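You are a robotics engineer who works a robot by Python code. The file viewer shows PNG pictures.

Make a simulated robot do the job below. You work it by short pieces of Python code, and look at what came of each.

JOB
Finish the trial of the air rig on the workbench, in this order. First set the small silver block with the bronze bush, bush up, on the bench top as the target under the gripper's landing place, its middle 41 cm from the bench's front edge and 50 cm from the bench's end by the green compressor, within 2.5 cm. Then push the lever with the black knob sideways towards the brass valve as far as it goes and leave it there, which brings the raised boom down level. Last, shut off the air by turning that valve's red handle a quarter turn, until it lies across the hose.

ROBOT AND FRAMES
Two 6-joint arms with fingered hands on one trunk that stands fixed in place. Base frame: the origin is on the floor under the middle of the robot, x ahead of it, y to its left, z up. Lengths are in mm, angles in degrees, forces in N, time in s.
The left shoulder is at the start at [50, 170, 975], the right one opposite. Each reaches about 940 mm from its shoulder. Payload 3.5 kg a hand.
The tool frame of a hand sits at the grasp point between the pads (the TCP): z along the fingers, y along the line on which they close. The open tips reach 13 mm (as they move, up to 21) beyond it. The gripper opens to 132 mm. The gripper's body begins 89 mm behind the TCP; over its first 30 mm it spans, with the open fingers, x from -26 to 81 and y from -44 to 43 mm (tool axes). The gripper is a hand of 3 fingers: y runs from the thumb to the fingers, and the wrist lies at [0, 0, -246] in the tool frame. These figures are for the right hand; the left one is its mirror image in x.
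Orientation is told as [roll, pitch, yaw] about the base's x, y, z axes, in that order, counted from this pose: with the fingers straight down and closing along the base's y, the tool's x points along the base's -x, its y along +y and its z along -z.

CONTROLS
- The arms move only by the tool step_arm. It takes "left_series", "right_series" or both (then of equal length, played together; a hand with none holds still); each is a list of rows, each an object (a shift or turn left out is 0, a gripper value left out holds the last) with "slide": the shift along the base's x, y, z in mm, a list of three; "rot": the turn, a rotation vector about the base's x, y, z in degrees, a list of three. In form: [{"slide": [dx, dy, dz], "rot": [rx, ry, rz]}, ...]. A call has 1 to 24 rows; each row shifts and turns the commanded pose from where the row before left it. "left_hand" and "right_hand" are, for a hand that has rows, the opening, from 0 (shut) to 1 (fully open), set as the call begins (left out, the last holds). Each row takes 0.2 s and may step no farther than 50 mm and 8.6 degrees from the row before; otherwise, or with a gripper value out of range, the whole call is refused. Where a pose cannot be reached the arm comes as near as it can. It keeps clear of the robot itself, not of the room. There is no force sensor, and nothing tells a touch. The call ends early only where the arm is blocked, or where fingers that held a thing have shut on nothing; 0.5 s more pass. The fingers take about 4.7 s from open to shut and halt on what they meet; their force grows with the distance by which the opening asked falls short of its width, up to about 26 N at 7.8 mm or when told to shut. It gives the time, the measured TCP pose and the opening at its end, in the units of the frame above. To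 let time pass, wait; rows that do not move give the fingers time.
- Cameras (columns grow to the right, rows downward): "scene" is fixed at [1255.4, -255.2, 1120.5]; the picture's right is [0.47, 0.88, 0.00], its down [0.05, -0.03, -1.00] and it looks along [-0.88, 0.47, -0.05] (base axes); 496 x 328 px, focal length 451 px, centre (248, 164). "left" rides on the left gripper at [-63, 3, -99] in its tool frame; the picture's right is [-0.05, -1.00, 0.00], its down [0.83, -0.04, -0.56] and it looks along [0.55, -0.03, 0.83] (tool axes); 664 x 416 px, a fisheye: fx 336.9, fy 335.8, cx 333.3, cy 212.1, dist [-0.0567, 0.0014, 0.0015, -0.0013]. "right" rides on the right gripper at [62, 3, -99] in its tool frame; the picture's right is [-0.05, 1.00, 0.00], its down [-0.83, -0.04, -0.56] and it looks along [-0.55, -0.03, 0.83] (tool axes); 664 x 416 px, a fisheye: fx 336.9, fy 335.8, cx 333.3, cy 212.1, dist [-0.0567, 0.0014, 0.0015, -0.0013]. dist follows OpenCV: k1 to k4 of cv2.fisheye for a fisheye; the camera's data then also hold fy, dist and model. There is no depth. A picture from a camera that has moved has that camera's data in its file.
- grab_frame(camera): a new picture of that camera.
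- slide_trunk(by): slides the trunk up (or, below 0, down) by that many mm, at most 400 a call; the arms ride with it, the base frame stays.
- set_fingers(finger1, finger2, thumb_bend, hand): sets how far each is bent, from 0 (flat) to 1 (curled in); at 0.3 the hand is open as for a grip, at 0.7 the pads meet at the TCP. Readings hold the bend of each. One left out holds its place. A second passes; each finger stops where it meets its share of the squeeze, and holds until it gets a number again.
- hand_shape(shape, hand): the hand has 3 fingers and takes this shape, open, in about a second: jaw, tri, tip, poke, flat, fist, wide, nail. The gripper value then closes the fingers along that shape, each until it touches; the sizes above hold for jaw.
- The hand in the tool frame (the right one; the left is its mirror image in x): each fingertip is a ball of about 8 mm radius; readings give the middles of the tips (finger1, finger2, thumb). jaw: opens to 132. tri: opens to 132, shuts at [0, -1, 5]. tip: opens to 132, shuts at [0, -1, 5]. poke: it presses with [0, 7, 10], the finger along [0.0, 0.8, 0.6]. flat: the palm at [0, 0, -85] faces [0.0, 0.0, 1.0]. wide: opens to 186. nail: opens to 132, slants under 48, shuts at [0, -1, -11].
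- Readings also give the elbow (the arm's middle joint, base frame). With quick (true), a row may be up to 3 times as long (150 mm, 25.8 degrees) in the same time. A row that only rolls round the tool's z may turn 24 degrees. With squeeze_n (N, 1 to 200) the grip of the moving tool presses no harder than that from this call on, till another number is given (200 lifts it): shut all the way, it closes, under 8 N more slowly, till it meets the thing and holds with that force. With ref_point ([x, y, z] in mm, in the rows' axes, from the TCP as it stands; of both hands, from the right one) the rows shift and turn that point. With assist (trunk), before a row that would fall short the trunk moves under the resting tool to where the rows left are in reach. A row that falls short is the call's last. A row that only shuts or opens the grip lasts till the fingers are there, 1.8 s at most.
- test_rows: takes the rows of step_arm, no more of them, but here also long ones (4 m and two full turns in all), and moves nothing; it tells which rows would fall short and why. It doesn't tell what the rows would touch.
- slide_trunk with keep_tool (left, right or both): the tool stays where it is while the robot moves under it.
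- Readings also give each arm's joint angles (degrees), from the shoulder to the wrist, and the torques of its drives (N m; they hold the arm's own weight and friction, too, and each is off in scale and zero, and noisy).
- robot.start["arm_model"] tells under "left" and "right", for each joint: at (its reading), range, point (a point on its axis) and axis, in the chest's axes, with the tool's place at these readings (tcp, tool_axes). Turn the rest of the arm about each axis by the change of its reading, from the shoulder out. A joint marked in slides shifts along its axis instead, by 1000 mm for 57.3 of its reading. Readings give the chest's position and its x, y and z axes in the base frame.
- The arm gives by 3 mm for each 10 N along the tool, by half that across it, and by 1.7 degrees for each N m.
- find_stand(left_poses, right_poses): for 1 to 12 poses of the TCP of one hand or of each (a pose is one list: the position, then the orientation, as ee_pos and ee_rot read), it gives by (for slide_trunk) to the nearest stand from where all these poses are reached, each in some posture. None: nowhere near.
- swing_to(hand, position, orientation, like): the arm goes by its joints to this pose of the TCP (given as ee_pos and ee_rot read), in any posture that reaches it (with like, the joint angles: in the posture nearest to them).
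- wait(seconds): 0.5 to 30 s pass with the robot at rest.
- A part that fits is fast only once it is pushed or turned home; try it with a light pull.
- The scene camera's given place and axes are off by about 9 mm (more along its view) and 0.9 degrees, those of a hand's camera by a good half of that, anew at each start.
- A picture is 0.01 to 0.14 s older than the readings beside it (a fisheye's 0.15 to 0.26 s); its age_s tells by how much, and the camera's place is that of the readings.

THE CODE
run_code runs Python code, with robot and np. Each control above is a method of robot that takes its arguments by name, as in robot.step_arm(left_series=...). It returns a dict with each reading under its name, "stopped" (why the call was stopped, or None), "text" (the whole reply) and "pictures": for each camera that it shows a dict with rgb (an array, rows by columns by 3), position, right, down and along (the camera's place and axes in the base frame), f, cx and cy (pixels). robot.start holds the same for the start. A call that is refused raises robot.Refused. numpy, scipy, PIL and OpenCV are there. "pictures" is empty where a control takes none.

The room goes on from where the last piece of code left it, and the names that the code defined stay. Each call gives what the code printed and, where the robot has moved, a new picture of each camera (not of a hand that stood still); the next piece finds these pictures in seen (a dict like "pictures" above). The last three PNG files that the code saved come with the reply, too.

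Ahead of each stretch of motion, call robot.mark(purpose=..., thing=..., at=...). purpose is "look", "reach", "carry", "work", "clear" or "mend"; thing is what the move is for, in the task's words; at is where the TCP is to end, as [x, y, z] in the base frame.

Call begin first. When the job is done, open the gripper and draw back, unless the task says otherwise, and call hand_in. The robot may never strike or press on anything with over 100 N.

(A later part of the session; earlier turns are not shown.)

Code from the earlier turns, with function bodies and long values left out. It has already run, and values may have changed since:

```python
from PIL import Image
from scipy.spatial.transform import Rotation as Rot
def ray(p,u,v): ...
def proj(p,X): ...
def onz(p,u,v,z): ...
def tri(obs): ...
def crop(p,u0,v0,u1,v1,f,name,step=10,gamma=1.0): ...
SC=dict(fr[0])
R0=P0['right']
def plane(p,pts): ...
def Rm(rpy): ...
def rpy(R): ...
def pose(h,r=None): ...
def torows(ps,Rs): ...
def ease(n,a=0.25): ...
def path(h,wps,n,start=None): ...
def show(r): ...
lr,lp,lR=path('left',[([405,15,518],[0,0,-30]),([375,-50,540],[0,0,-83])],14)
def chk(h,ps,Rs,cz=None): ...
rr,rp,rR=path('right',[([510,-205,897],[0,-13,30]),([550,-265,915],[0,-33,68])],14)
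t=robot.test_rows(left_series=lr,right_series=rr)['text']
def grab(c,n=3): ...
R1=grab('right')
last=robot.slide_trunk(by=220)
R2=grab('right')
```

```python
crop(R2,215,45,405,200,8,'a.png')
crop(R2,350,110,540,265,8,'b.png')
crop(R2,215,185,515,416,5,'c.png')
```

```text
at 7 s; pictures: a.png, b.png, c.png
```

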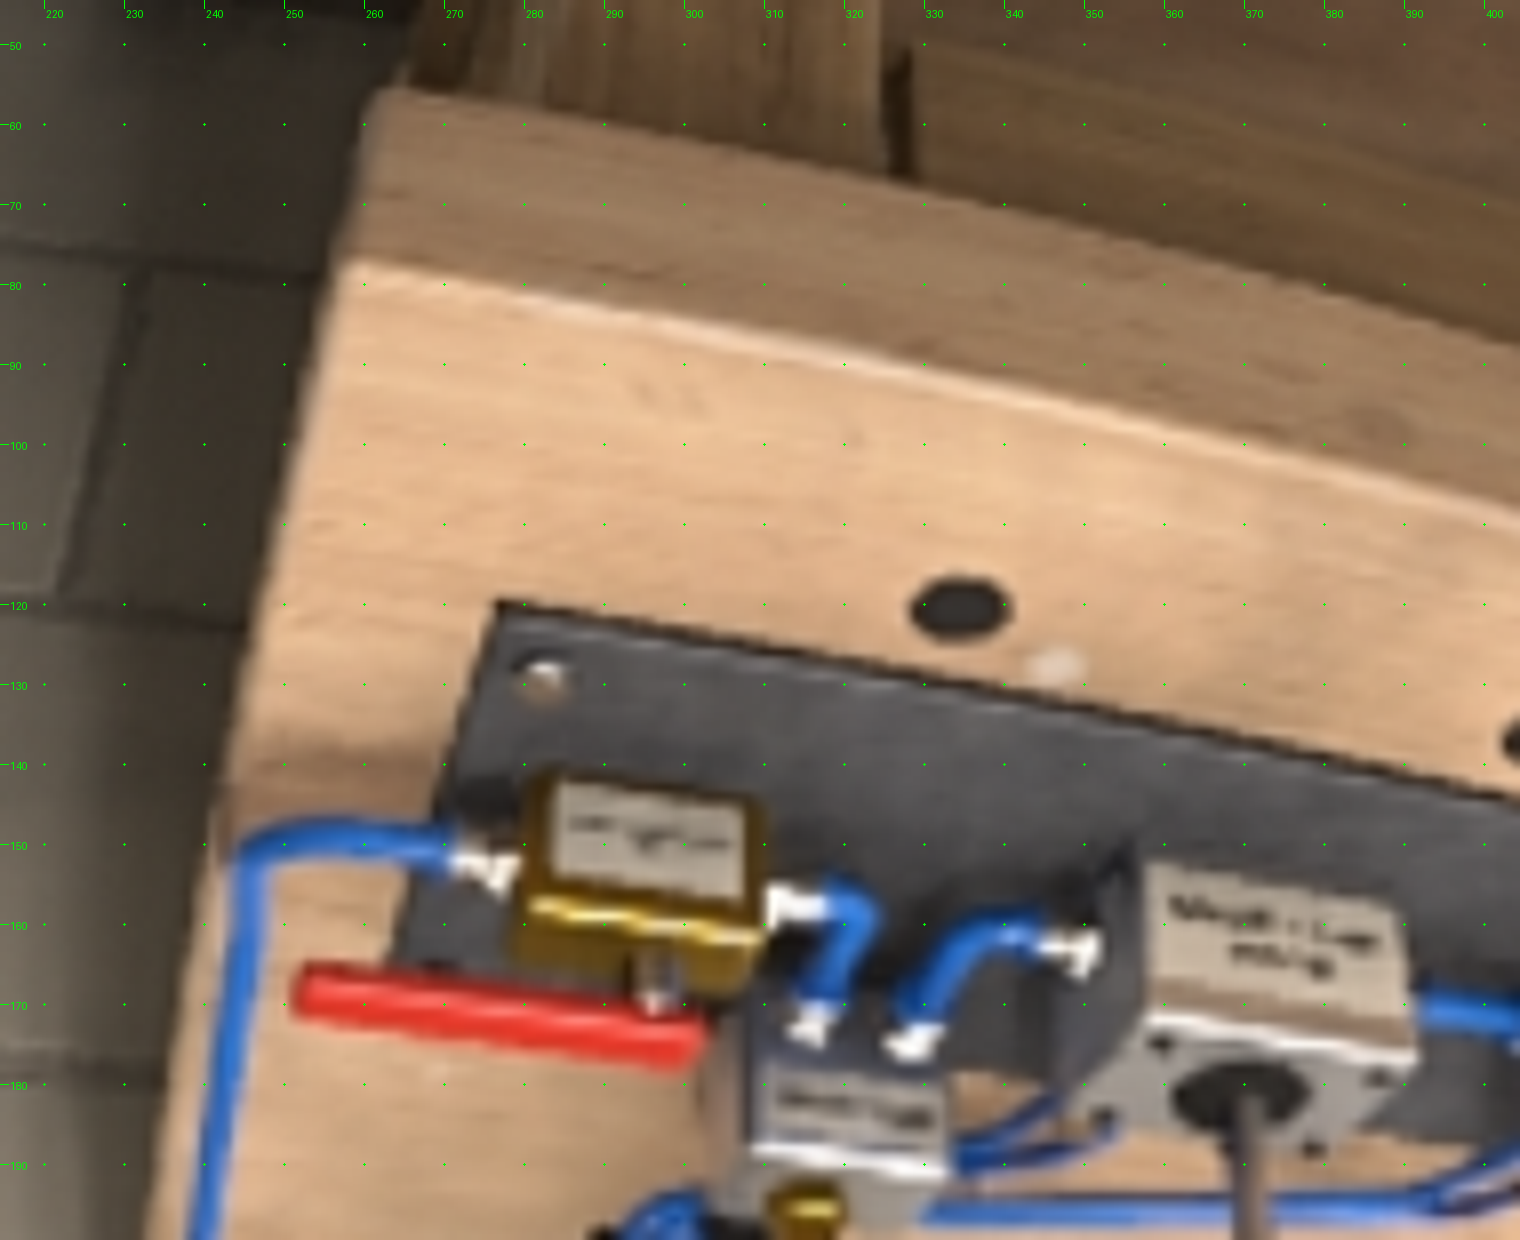

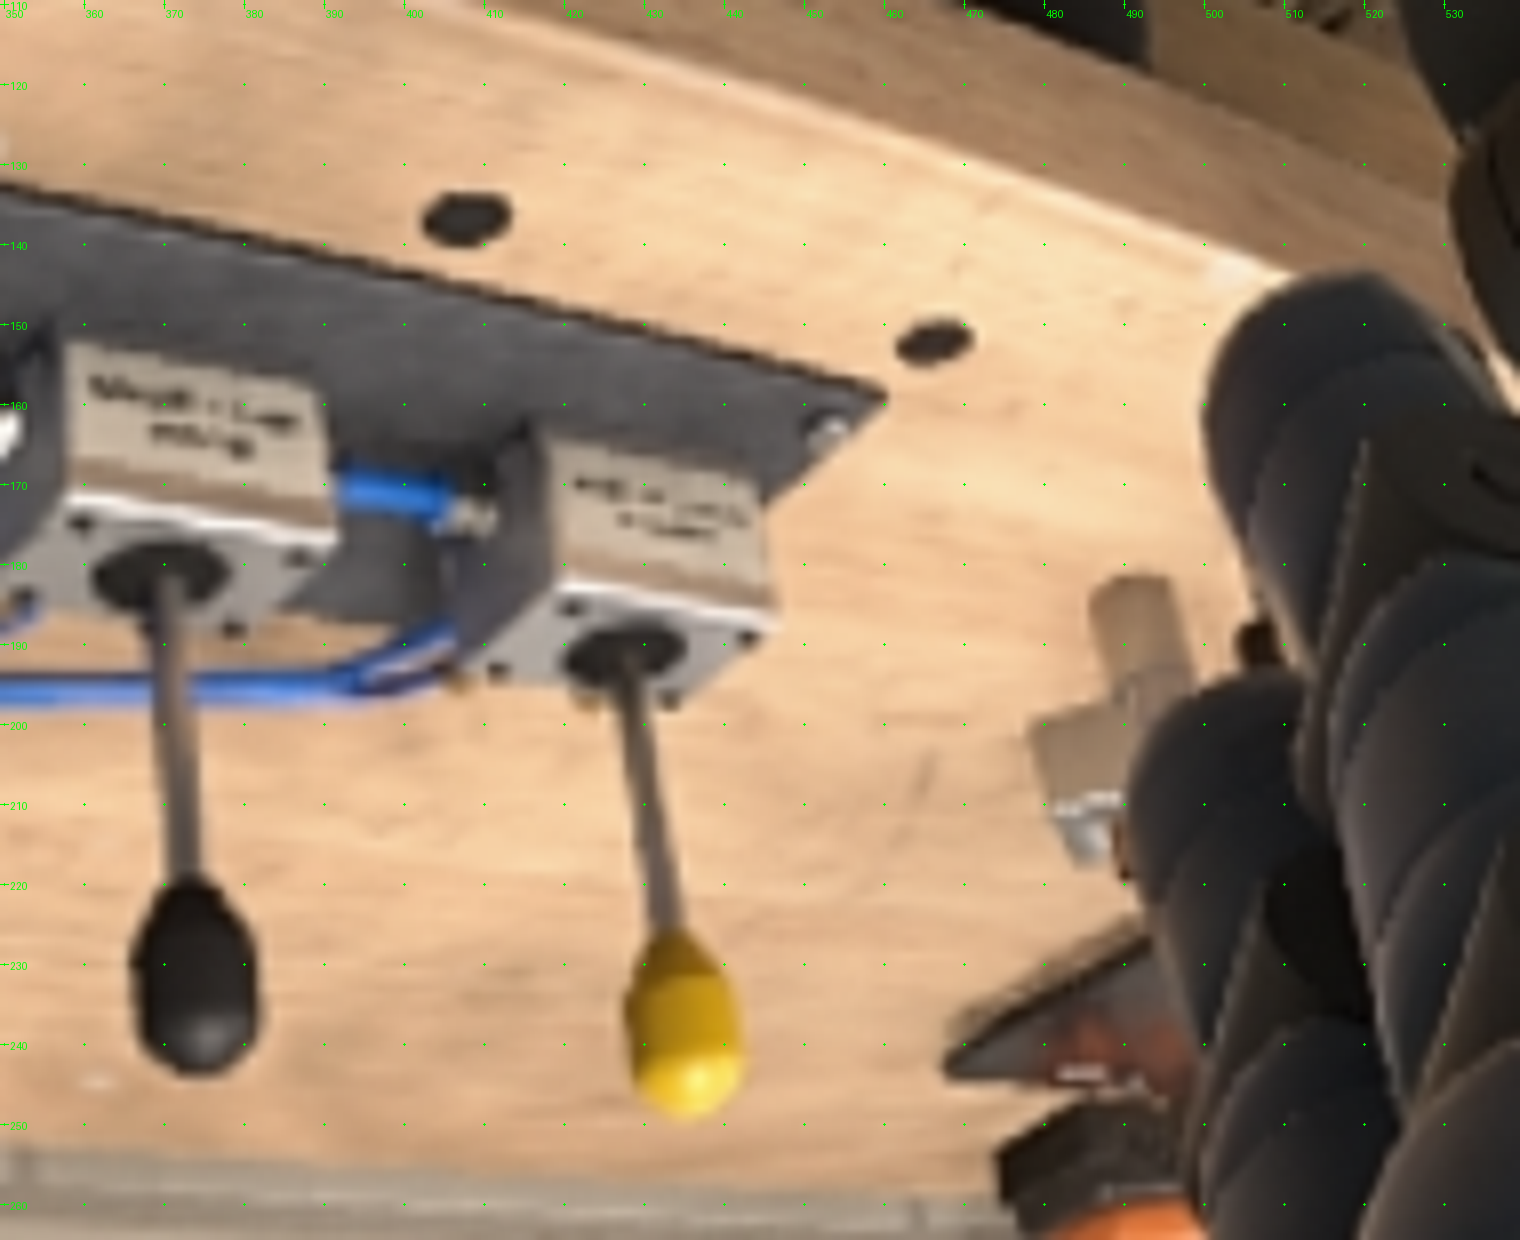

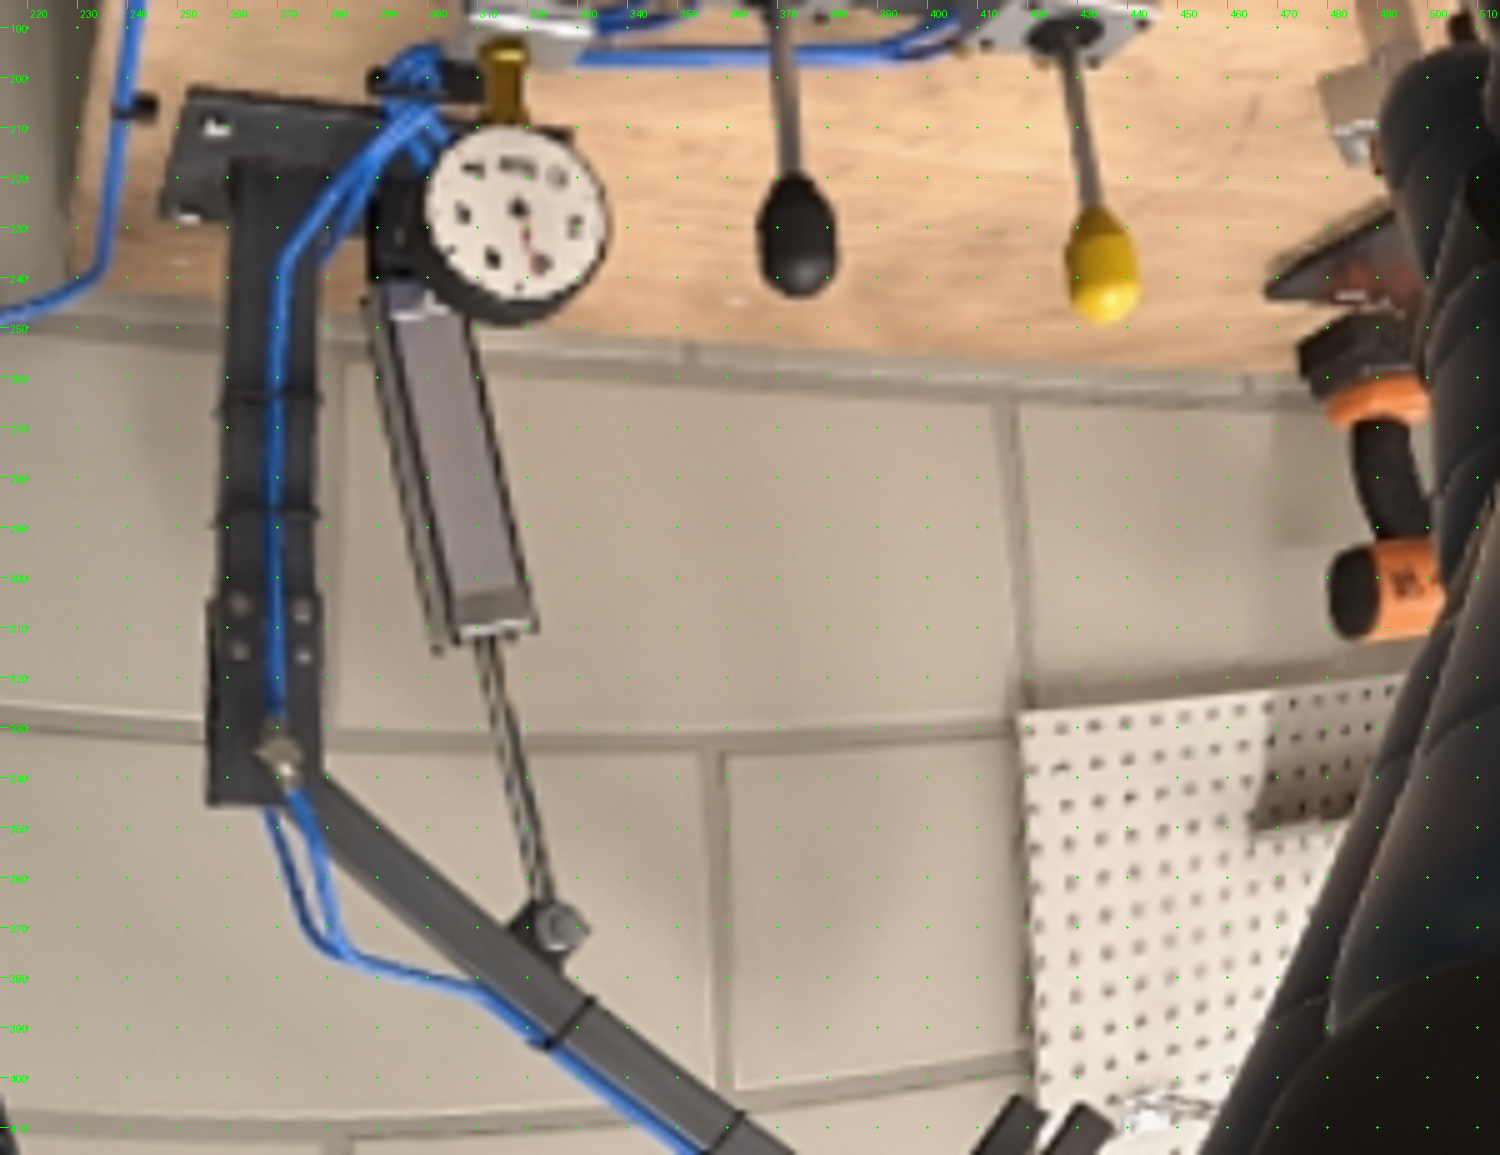

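```python
from scipy.optimize import least_squares
V={'R0':(R0,'right'),'R1':(R1,'right'),'R2':(R2,'right'),'SC':(SC,'scene')}
OB={
'h1':{'R1':(340.8,274.8),'R2':(334.5,120.7),'SC':(195,301)},
'h2':{'R1':(429.2,277.5),'R2':(407.8,136.8),'R0':(607.5,312)},
'h3':{'R1':(493,277.2),'R2':(466.2,152.2)},
'bk':{'R1':(383,385.5),'R2':(374,234),'SC':(254.5,201)},
'yk':{'R1':(447.8,375.5),'R2':(435,239.5),'SC':(271.5,192)},
'bb':{'R2':(369.5,181.3),'SC':(254.5,256),'R0':(600.5,393),'R1':(380.5,324.5)},
'gauge':{'R1':(321.2,371.5),'R2':(318.3,226)},
'pc':{'R1':(267.5,277.5),'R2':(276.5,121),'SC':(183,320.5)},
'pc2':{'R1':(484.5,283),'R2':(460.5,159.3)},
'bolt':{'R1':(276,284.8),'R2':(282,130),'SC':(194,314.3)},
'ct':{'R1':(236,250),'R2':(256.5,77)},
'cb':{'R1':(239,203),'R2':(261.5,55),'R0':(366.5,381)},
'redtip':{'R1':(242,326.5),'R2':(251.3,168),'SC':(211.5,289.5)},
'redtail':{'R1':(302.5,329.5),'R2':(303,175),'SC':(231.5,272.5)},
'stem':{'R1':(294.7,322),'R2':(296.3,168),'SC':(229.8,283)},
}
def corr(p,c):
    q=dict(p); A=np.stack([p['right'],p['down'],p['along']],1)
    q['position']=p['position']+A@c[:3]; B=A@Rot.from_rotvec(c[3:6],degrees=True).as_matrix()
    q['right'],q['down'],q['along']=B.T; return q
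CN=['right','left','scene']; SIG={'right':[3,3,3,.35,.35,.35],'left':[3,3,3,.35,.35,.35],'scene':[6,6,10,.6,.6,.6]}
FLAT=['h1','h2','h3']
def ba():
    global CAL,PT,VC
    names=list(OB); vn=list(V)
    X0=[tri([(V[v][0],*q) for v,q in OB[n].items()])[0] for n in names]
    def un(x):
        cal={c:x[6*i:6*i+6] for i,c in enumerate(CN)}; k=18
        pv={v:x[k+6*i:k+6*i+6] for i,v in enumerate(vn)}; k+=6*len(vn)
        return cal,pv,dict(zip(names,x[k:].reshape(-1,3)))
    def f(x):
        cal,pv,pt=un(x); r=[cal[c]/SIG[c] for c in CN]+[pv[v]/[.5,.5,.5,.08,.08,.08] for v in vn]
        vc={v:corr(V[v][0],cal[V[v][1]]+pv[v]) for v in vn}
        for n in names:
            for v,q in OB[n].items(): r.append((proj(vc[v],pt[n])-q)/0.7)
        z=np.array([pt[n][2] for n in FLAT]); r.append((z-z.mean())/0.3)
        r.append((pt['bk'][:2]-pt['bb'][:2])/1.5)
        return np.concatenate(r)
    s=least_squares(f,np.r_[np.zeros(18+6*len(vn)),np.ravel(X0)],loss='soft_l1')
    CAL,pv,PT=un(s.x); VC={v:corr(V[v][0],CAL[V[v][1]]+pv[v]) for v in vn}
    for c in CN: print(c,np.round(CAL[c],2).tolist())
    for n in names: print(n,PT[n],{v:np.round(proj(VC[v],PT[n])-q,1).tolist() for v,q in OB[n].items()})
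ba()
ZB=np.mean([PT[n][2] for n in FLAT])
print('front',[onz(VC['R2'],*q,ZB) for q in [(256.5,77),(300,85),(350,95.5),(400,108),(450,123),(500,140.5)]])
print('front sc',[onz(VC['SC'],*q,ZB) for q in [(122,327),(237,242),(300,197)]])
print('end',[onz(VC['R2'],*q,ZB) for q in [(255.5,80),(246,120),(235,180),(227,243)]])
print('block',[onz(VC['SC'],*q,ZB) for q in [(313,240),(328,244),(343,241)]], onz(VC['R2'],478,200,ZB),onz(VC['R2'],490,182,ZB))
```

```text
right [0.36, -0.25, -1.2, 0.18, 0.29, 0.06]
left [0.0, -0.0, 0.0, 0.0, 0.0, -0.0]
scene [-3.05, 3.13, -2.69, -0.23, -0.22, 0.03]
h1 [651.8 -24.6 880.3] {'R1': [0.0, 0.3], 'R2': [-0.1, -0.1], 'SC': [-0.0, -0.3]}
h2 [567.4  59.7 880.5] {'R1': [-0.3, -0.2], 'R2': [-0.1, -0.4], 'R0': [0.3, -0.0]}
h3 [482.  147.3 880.4] {'R1': [-0.2, -0.2], 'R2': [0.2, 0.0]}
bk [ 643.3   79.2 1018.4] {'R1': [-0.0, 0.1], 'R2': [0.2, -0.0], 'SC': [0.1, 0.1]}
yk [ 565.3  157.  1019.6] {'R1': [-0.2, 0.1], 'R2': [0.2, 0.1], 'SC': [-0.0, 0.2]}
bb [642.8  79.4 931.2] {'R2': [0.3, 0.3], 'SC': [0.0, 0.0], 'R0': [-0.2, 0.2], 'R1': [-0.1, -0.3]}
gauge [725.6  61.8 994.7] {'R1': [0.1, -0.0], 'R2': [-0.1, 0.0]}
pc [720.3 -67.9 883.9] {'R1': [0.1, 0.3], 'R2': [-0.0, 0.0], 'SC': [-0.1, 0.3]}
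pc2 [495.8 158.  885.2] {'R1': [0.1, -0.0], 'R2': [-0.2, 0.0]}
bolt [720.1 -52.5 889.3] {'R1': [-0.3, 0.3], 'R2': [0.4, -0.3], 'SC': [0.1, 0.1]}
ct [ 697.4 -147.5  877.7] {'R1': [-0.4, -0.0], 'R2': [0.6, 0.1]}
cb [ 698.5 -146.2  830.5] {'R1': [0.4, -0.2], 'R2': [-0.4, 0.2], 'R0': [-0.1, 0.1]}
redtip [771.7 -50.4 936.5] {'R1': [0.0, 0.3], 'R2': [0.2, 0.4], 'SC': [-0.2, 0.7]}
redtail [718.3   2.5 936.7] {'R1': [0.2, -0.3], 'R2': [-0.4, -0.2], 'SC': [0.1, -0.5]}
stem [725.8  -3.8 926.1] {'R1': [-0.0, -1.1], 'R2': [-0.2, 0.1], 'SC': [0.0, -1.0]}
front [array([ 696.3, -149.8,  880.4]), array([ 658.1, -109.6,  880.4]), array([611.4, -62.1, 880.4]), array([559.3,  -9.5, 880.4]), array([497.5,  53.5, 880.4]), array([418. , 134.9, 880.4])]
front sc [array([ 694.4, -138.9,  880.4]), array([350.1, 195.4, 880.4]), array([-226.9,  767.2,  880.4])]
end [array([ 700.3, -146.3,  880.4]), array([758.4, -89.7, 880.4]), array([883.9,  34.9, 880.4]), array([1144.2,  296.4,  880.4])]
block [array([415.6, 359.8, 880.4]), array([463.5, 365.8, 880.4]), array([456.4, 414.4, 880.4])] [474.2 365.  880.4] [442.5 285.5 880.4]
at 7 s; pictures: none, as the robot has not moved
```

```python
C=np.array([697,-149,0.]); a=np.radians(134.8); U=np.array([np.cos(a),np.sin(a),0]); Vv=np.array([np.sin(a),-np.cos(a),0]); Z=np.array([0,0,1.])
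def uv(X): X=np.asarray(X); return np.stack([(X-C)@U,(X-C)@Vv,X[...,2]],-1)
def B(u,v,z): return C+u*U+v*Vv+z*Z
def onv(p,a,b,v):
    d=ray(p,a,b); return p['position']+d*(v-(p['position']-C)@Vv)/(d@Vv)
print('rig jaws',uv(onv(VC['R2'],418,404,410)),uv(onv(VC['R2'],431,405,410)),'pivot',uv(onv(VC['R2'],268,336,410)),'boom',uv(onv(VC['R2'],360,412,410)))
print({n:uv(PT[n]) for n in PT})
lr,lp,lR=path('left',[([408,-55,880],[0,0,-83]),([416,-45,980],[0,0,-83]),([440,40,1065],[0,0,-83]),([458,170,1085],[0,0,-83]),([452,325,1030],[0,0,-83])],22)
chk('left',lp,lR)
for p,R in zip(lp,lR): print(p,uv(p+R@[0,82,0]))
t=robot.test_rows(left_series=lr)['text'];print(t)
if 'every row is in reach' in t:
    robot.mark(purpose='reach',thing='small silver block with the bronze bush',at=[452,325,1030])
    last=robot.step_arm(left_series=lr); show(last)
    L3=grab('left'); SC3=grab('scene'); R3=grab('right'); st3=last
    crop(L3,0,0,664,416,2,'a.png',50)
```

```text
rig jaws [ 440.2  410.  1335.5] [ 478.8  410.  1346.1] pivot [  90.6  410.  1150. ] boom [ 287.7  410.  1330.9]
{'h1': array([120.1,  55.6, 880.3]), 'h2': array([239.4,  55.1, 880.5]), 'h3': array([361.7,  56.2, 880.4]), 'bk': array([ 199.8,  122.7, 1018.4]), 'yk': array([ 309.9,  122.2, 1019.6]), 'bb': array([200.3, 122.5, 931.2]), 'gauge': array([129.4, 168.9, 994.7]), 'pc': array([ 41.1,  73.7, 883.9]), 'pc2': array([359.6,  73.5, 885.2]), 'bolt': array([ 52.2,  84.4, 889.3]), 'ct': array([  0.8,   1.4, 877.7]), 'cb': array([  0.9,   3. , 830.5]), 'redtip': array([ 17.4, 122.5, 936.5]), 'redtail': array([ 92.4, 121.9, 936.7]), 'stem': array([ 82.7, 122.8, 926.1])}
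left max step 39.5 0.1
left r 425.0 439.0 elev -25.0 19.0 wrist bend 65.0 109.0
[373.7 -50.  759.7] [247.6 -95.  759.1]
[377.  -50.9 767.8] [244.6 -93.4 767.3]
[382.4 -52.3 782.2] [239.8 -90.4 781.8]
[389.7 -53.7 802.8] [233.8 -86.1 802.6]
[397.9 -54.6 829.9] [227.4 -80.9 829.7]
[405.5 -55.  863.4] [221.8 -75.8 863.4]
[409.9 -54.6 898.9] [219.  -72.4 898.9]
[412.4 -51.7 936.3] [219.4 -68.6 936.3]
[414.9 -46.7 971.1] [221.1 -63.3 971.1]
[ 419.8  -36.3 1001.5] [ 225.1  -52.5 1001.5]
[ 427.2  -12.4 1031.2] [ 236.8  -30.4 1031.2]
[ 435.2   18.1 1054.9] [ 252.8   -3.2 1054.9]
[ 441.7   48.5 1067.5] [ 269.8   22.8 1067.5]
[ 448.1   81.9 1075.4] [ 288.9   50.9 1075.4]
[ 454.   118.4 1081.4] [ 310.7   80.8 1081.4]
[ 457.6  155.1 1084.7] [ 334.2  109.2 1084.7]
[ 458.   189.7 1084. ] [ 358.5  133.9 1084. ]
[ 457.8  223.8 1077.7] [ 382.9  157.7 1077.7]
[ 457.   256.6 1066.7] [ 406.6  180.2 1066.7]
[ 455.7  282.9 1054.6] [ 426.2  197.9 1054.6]
[ 454.2  303.  1043.6] [ 441.6  211.1 1043.6]
[ 452.9  317.  1035.1] [ 452.4  220.  1035.1]
[ 452.  325. 1030.] [ 458.7  224.9 1030. ]
every row is in reach
left fingertips at the last pose, as now bent (base frame): [[528.0, 322.0, 1026.0], [525.0, 346.0, 1026.0], [378.0, 316.0, 1026.0]]
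stopped None
time_s 11.9
left_ee_pos [452.1, 324.8, 1030.5]
left_ee_rot [0.4, -0.1, -82.6]
left_grip_width 132.0
left_joint angles [21.0, 101.1, 0.0, 1.0, 0.1, -100.7, -13.7]
left_joint torques [1.1, 8.74, -0.17, 4.86, 0.15, 0.21, 0.03]
right_ee_pos [549.6, -262.9, 1135.8]
right_ee_rot [0.3, -32.3, 66.3]
right_grip_width 132.2
right_joint angles [25.5, 107.1, 0.0, 5.6, 33.6, -105.6, -172.2]
right_joint torques [0.43, 11.46, -1.36, 7.05, 0.54, 0.15, 0.02]
chest position [-0.3, -0.7, 1192.9]
at 12 s; pictures: scene, left, a.png
```

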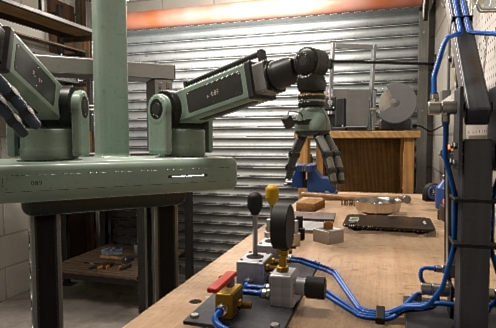

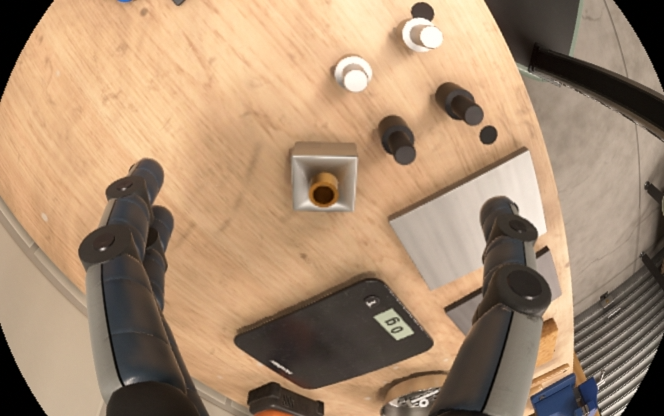

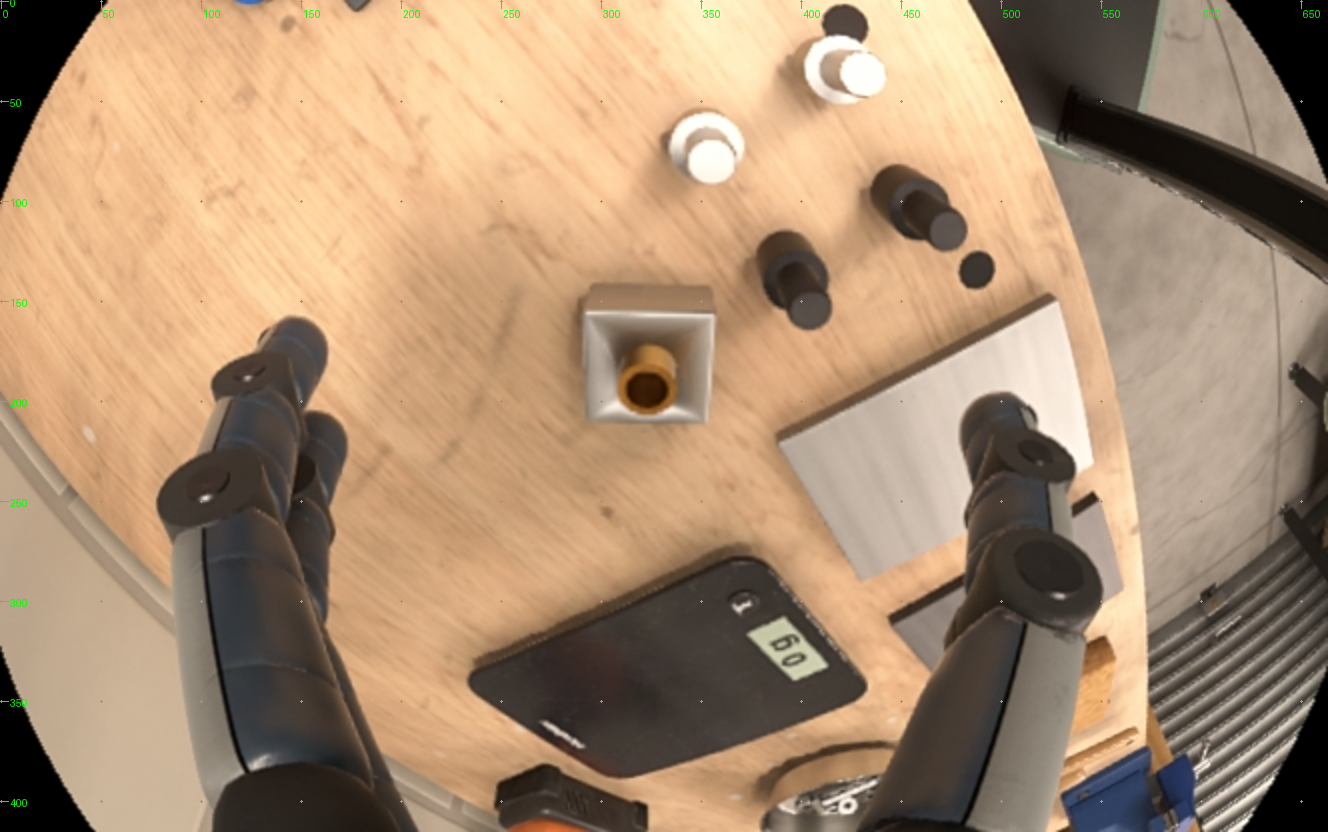

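```python
crop(L3,275,40,435,225,7,'a.png')
crop(SC3,285,205,355,255,18,'b.png',5)
crop(L3,380,0,540,160,7,'c.png')
```

```text
at 12 s; pictures: a.png, b.png, c.png
```

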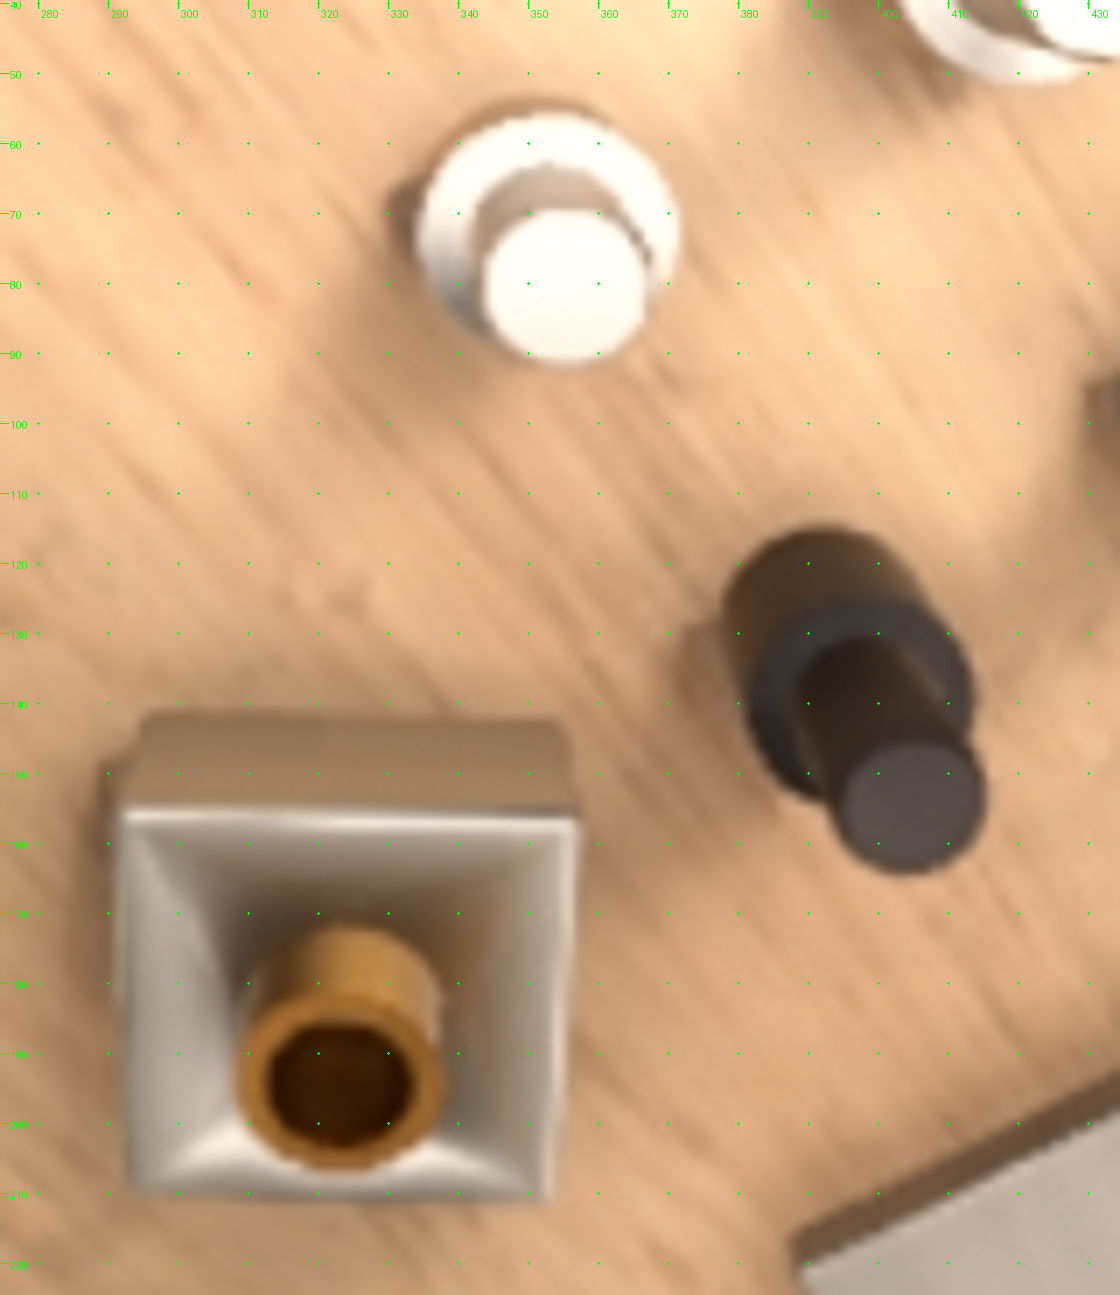

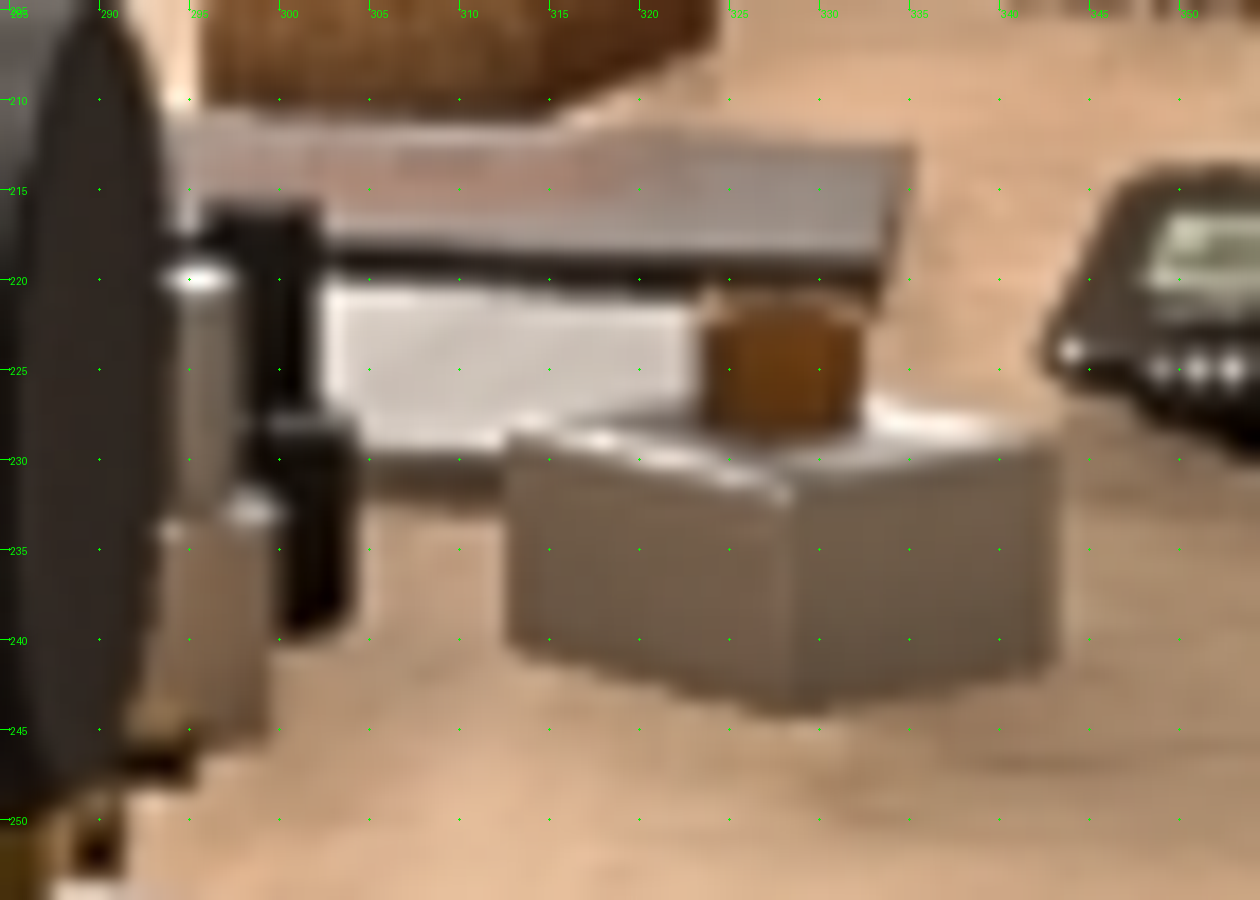

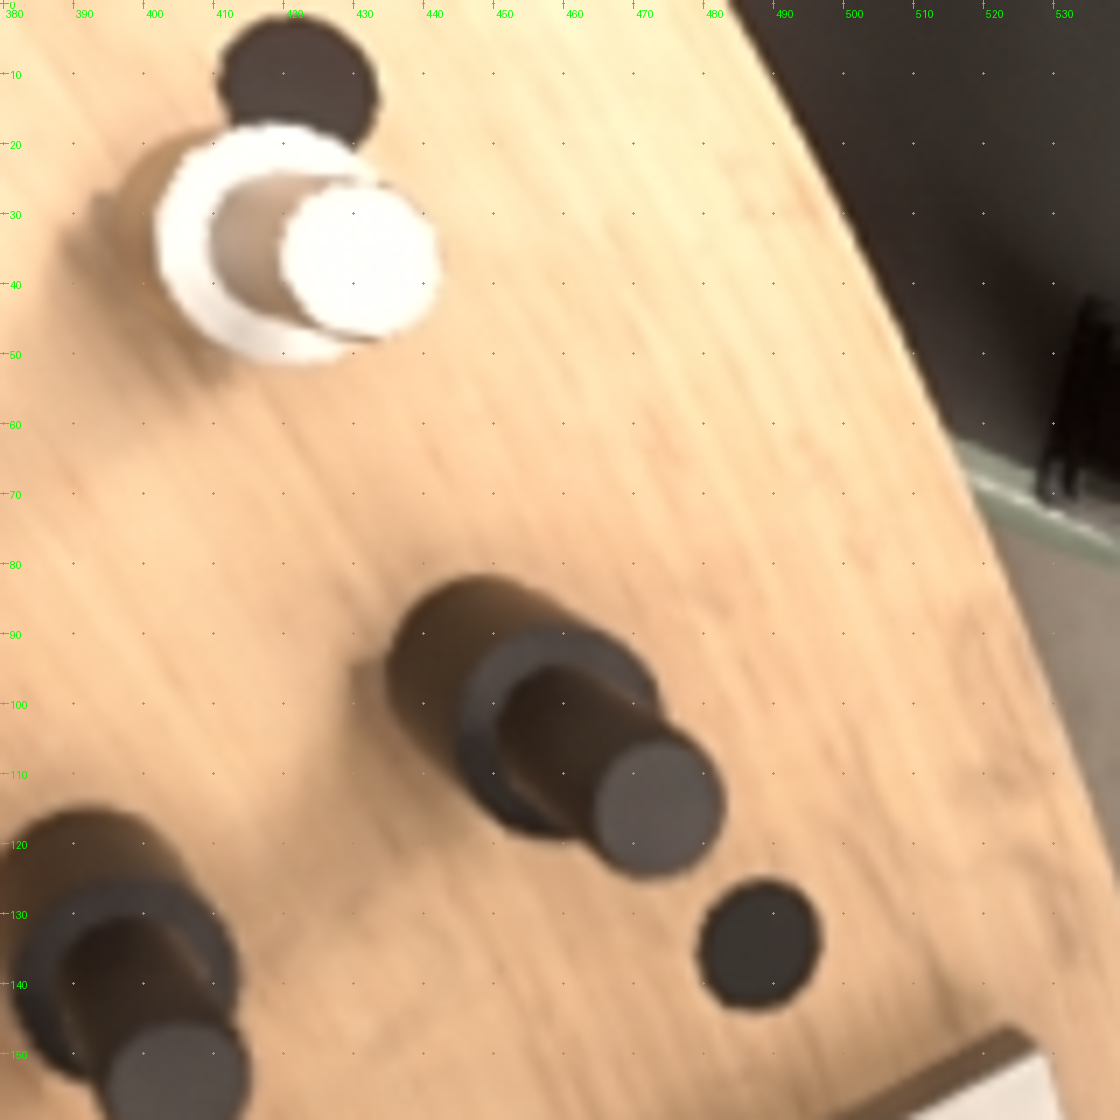

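```python
V['L3']=(L3,'left')
OB.update({
'bt1':{'L3':(291,155.3),'SC':(328.3,231.8)},
'bt2':{'L3':(357.5,156.5),'SC':(312.5,228.7)},
'bt3':{'L3':(292.5,210.5),'SC':(343.4,229)},
'bb1':{'L3':(294.5,140.8),'SC':(328.3,244.3),'R2':(477.5,199.7)},
'bb2':{'L3':(355.5,142.5),'SC':(312.5,240.8)},
'bush':{'L3':(323.2,194.3),'SC':(328,221.5)},
'pinS':{'L3':(355.2,80.5),'SC':(295,220)},
'pinB':{'L3':(404.7,155),'SC':(299.2,216.3)},
})
ba()
q=VC['L3']
print('holes',[uv(onz(q,*p,880.4)) for p in [(422.3,12.7),(488,134.5)]])
print('edge',[uv(onz(q,*p,880.4)) for p in [(483.7,0),(515,62),(539,128),(568,250)]])
zt=PT['bt1'][2]
cs=[onz(q,*p,zt) for p in [(291,155.3),(357.5,156.5),(354,211.3),(292.5,210.5)]];print(cs,np.mean(cs,0))
print([np.degrees(np.arctan2(*(cs[i]-cs[i-1])[1::-1])).round(1) for i in range(4)],[np.linalg.norm(cs[i]-cs[i-1]).round(1) for i in range(4)])
print('plate corner',onz(q,388,220,886),'scale',onz(q,234,338,895),onz(q,375,279,895))
print('target px',proj(q,B(500,410,880)),B(500,410,880))
```

```text
right [0.86, -1.29, -0.55, 0.19, 0.18, 0.04]
left [2.02, -1.62, -1.68, 0.09, 0.1, 0.0]
scene [-5.5, 2.54, -5.44, -0.4, 0.18, 0.08]
h1 [652.8 -23.2 878.2] {'R1': [0.0, 0.2], 'R2': [-0.1, -0.1], 'SC': [-0.0, -0.2]}
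h2 [568.1  61.3 878.2] {'R1': [-0.3, -0.2], 'R2': [-0.1, -0.4], 'R0': [0.3, -0.0]}
h3 [482.7 149.1 878.2] {'R1': [-0.2, -0.1], 'R2': [0.2, 0.0]}
bk [ 644.5   81.4 1016.6] {'R1': [-0.1, 0.0], 'R2': [0.2, 0.0], 'SC': [-0.0, 0.1]}
yk [ 566.4  160.2 1017.6] {'R1': [-0.2, -0.1], 'R2': [0.2, 0.2], 'SC': [-0.1, 0.1]}
bb [644.1  81.5 929. ] {'R2': [0.2, 0.4], 'SC': [-0.1, -0.0], 'R0': [-0.1, 0.1], 'R1': [-0.2, -0.4]}
gauge [726.9  63.2 993. ] {'R1': [0.1, -0.0], 'R2': [-0.1, 0.0]}
pc [721.3 -67.1 882. ] {'R1': [0.1, 0.3], 'R2': [-0.0, -0.0], 'SC': [-0.1, 0.3]}
pc2 [496.5 160.2 882.9] {'R1': [0.1, -0.0], 'R2': [-0.1, 0.0]}
bolt [721.2 -51.7 887.4] {'R1': [-0.3, 0.3], 'R2': [0.4, -0.3], 'SC': [0.1, 0.1]}
ct [ 698.1 -147.   875.9] {'R1': [-0.4, -0.0], 'R2': [0.6, 0.1]}
cb [ 699.1 -146.   828.7] {'R1': [0.4, -0.2], 'R2': [-0.4, 0.1], 'R0': [-0.0, 0.2]}
redtip [772.7 -49.7 934.9] {'R1': [0.0, 0.3], 'R2': [0.2, 0.3], 'SC': [-0.2, 0.7]}
redtail [719.5   3.7 934.8] {'R1': [0.2, -0.3], 'R2': [-0.4, -0.1], 'SC': [0.1, -0.5]}
stem [727.   -2.7 924.2] {'R1': [-0.0, -1.1], 'R2': [-0.2, 0.1], 'SC': [0.0, -1.0]}
bt1 [475.8 363.5 907.3] {'L3': [0.0, -0.0], 'SC': [0.1, -0.0]}
bt2 [428.  356.3 906.3] {'L3': [0.1, -0.1], 'SC': [0.3, -0.1]}
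bt3 [469.1 411.3 907.2] {'L3': [-0.0, 0.1], 'SC': [-0.2, 0.1]}
bb1 [476.4 363.2 879.2] {'L3': [0.0, -0.0], 'SC': [0.0, 0.1], 'R2': [0.0, 0.1]}
bb2 [427.9 356.4 878. ] {'L3': [0.0, -0.0], 'SC': [0.2, -0.0]}
bush [448.5 382.6 923.4] {'L3': [-0.1, 0.1], 'SC': [-0.5, 0.2]}
pinS [443.8 296.  934.4] {'L3': [-0.0, 0.0], 'SC': [-0.1, 0.0]}
pinB [402.  337.9 932.6] {'L3': [0.1, -0.1], 'SC': [0.5, -0.1]}
holes [array([484.8,  64.5, 880.4]), array([601.1,  63.8, 880.4])]
edge [array([496.7,  12.4, 880.4]), array([554.7,  12. , 880.4]), array([621.7,  12.8, 880.4]), array([802.1,  10. , 880.4])]
[array([475.9, 363.5, 907.3]), array([428.2, 355.9, 907.3]), array([420.8, 403. , 907.3]), array([469. , 411.2, 907.3])] [448.5 383.4 907.3]
[np.float64(-81.8), np.float64(-171.0), np.float64(99.0), np.float64(9.5)] [np.float64(48.1), np.float64(48.2), np.float64(47.7), np.float64(49.0)]
plate corner [384.8 420.1 886. ] scale [525.1 627.2 895. ] [380.6 485.7 895. ]
target px [140.5 236.6] [635.6 494.7 880. ]
at 12 s; pictures: none, as the robot has not moved
```

```python
def go(h,wps,n,hand=None,**kw):
    global last
    rows,ps,Rs=path(h,wps,n); chk(h,ps,Rs)
    t=robot.test_rows(**{h+'_series':rows})['text']
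    if 'every row is in reach' not in t: print(t); return False
    a={h+'_series':rows}
    if hand is not None: a[h+'_hand']=hand
    last=robot.step_arm(**a,**kw)
    for k in ['stopped','time_s',h+'_ee_pos',h+'_ee_rot',h+'_grip_width',h+'_bend',h+'_fingertips',h+'_joint angles',h+'_joint torques','chest position']: print(k,last.get(k))
    return True
robot.mark(purpose='reach',thing='small silver block with the bronze bush',at=[448.5,383.5,905])
go('left',[([449,375,990],[0,0,-81]),([448.5,383.5,945],[0,0,-81])],9,hand=0.58)
L4=grab('left'); SC4=grab('scene'); st4=last
crop(L4,200,80,480,300,5,'a.png')
crop(SC4,270,150,390,260,10,'b.png')
```

```text
left max step 16.2 0.5
left r 437.0 452.0 elev -0.0 11.0 wrist bend 90.0 101.0
stopped None
time_s 14.2
left_ee_pos [449.1, 383.9, 946.2]
left_ee_rot [0.0, 0.1, -81.1]
left_grip_width 76.5
left_bend [0.47, 0.47, 0.48]
left_fingertips [[-12.6, 45.5, 4.7], [11.0, 46.2, 5.5], [-0.5, -47.3, 5.3]]
left_joint angles [28.2, 89.9, 0.0, 1.9, -0.1, -89.8, -19.4]
left_joint torques [0.57, 9.67, -0.98, 0.65, 0.23, 0.24, 0.1]
chest position [-0.3, -0.7, 1192.9]
at 14 s; pictures: scene, left, a.png, b.png
```

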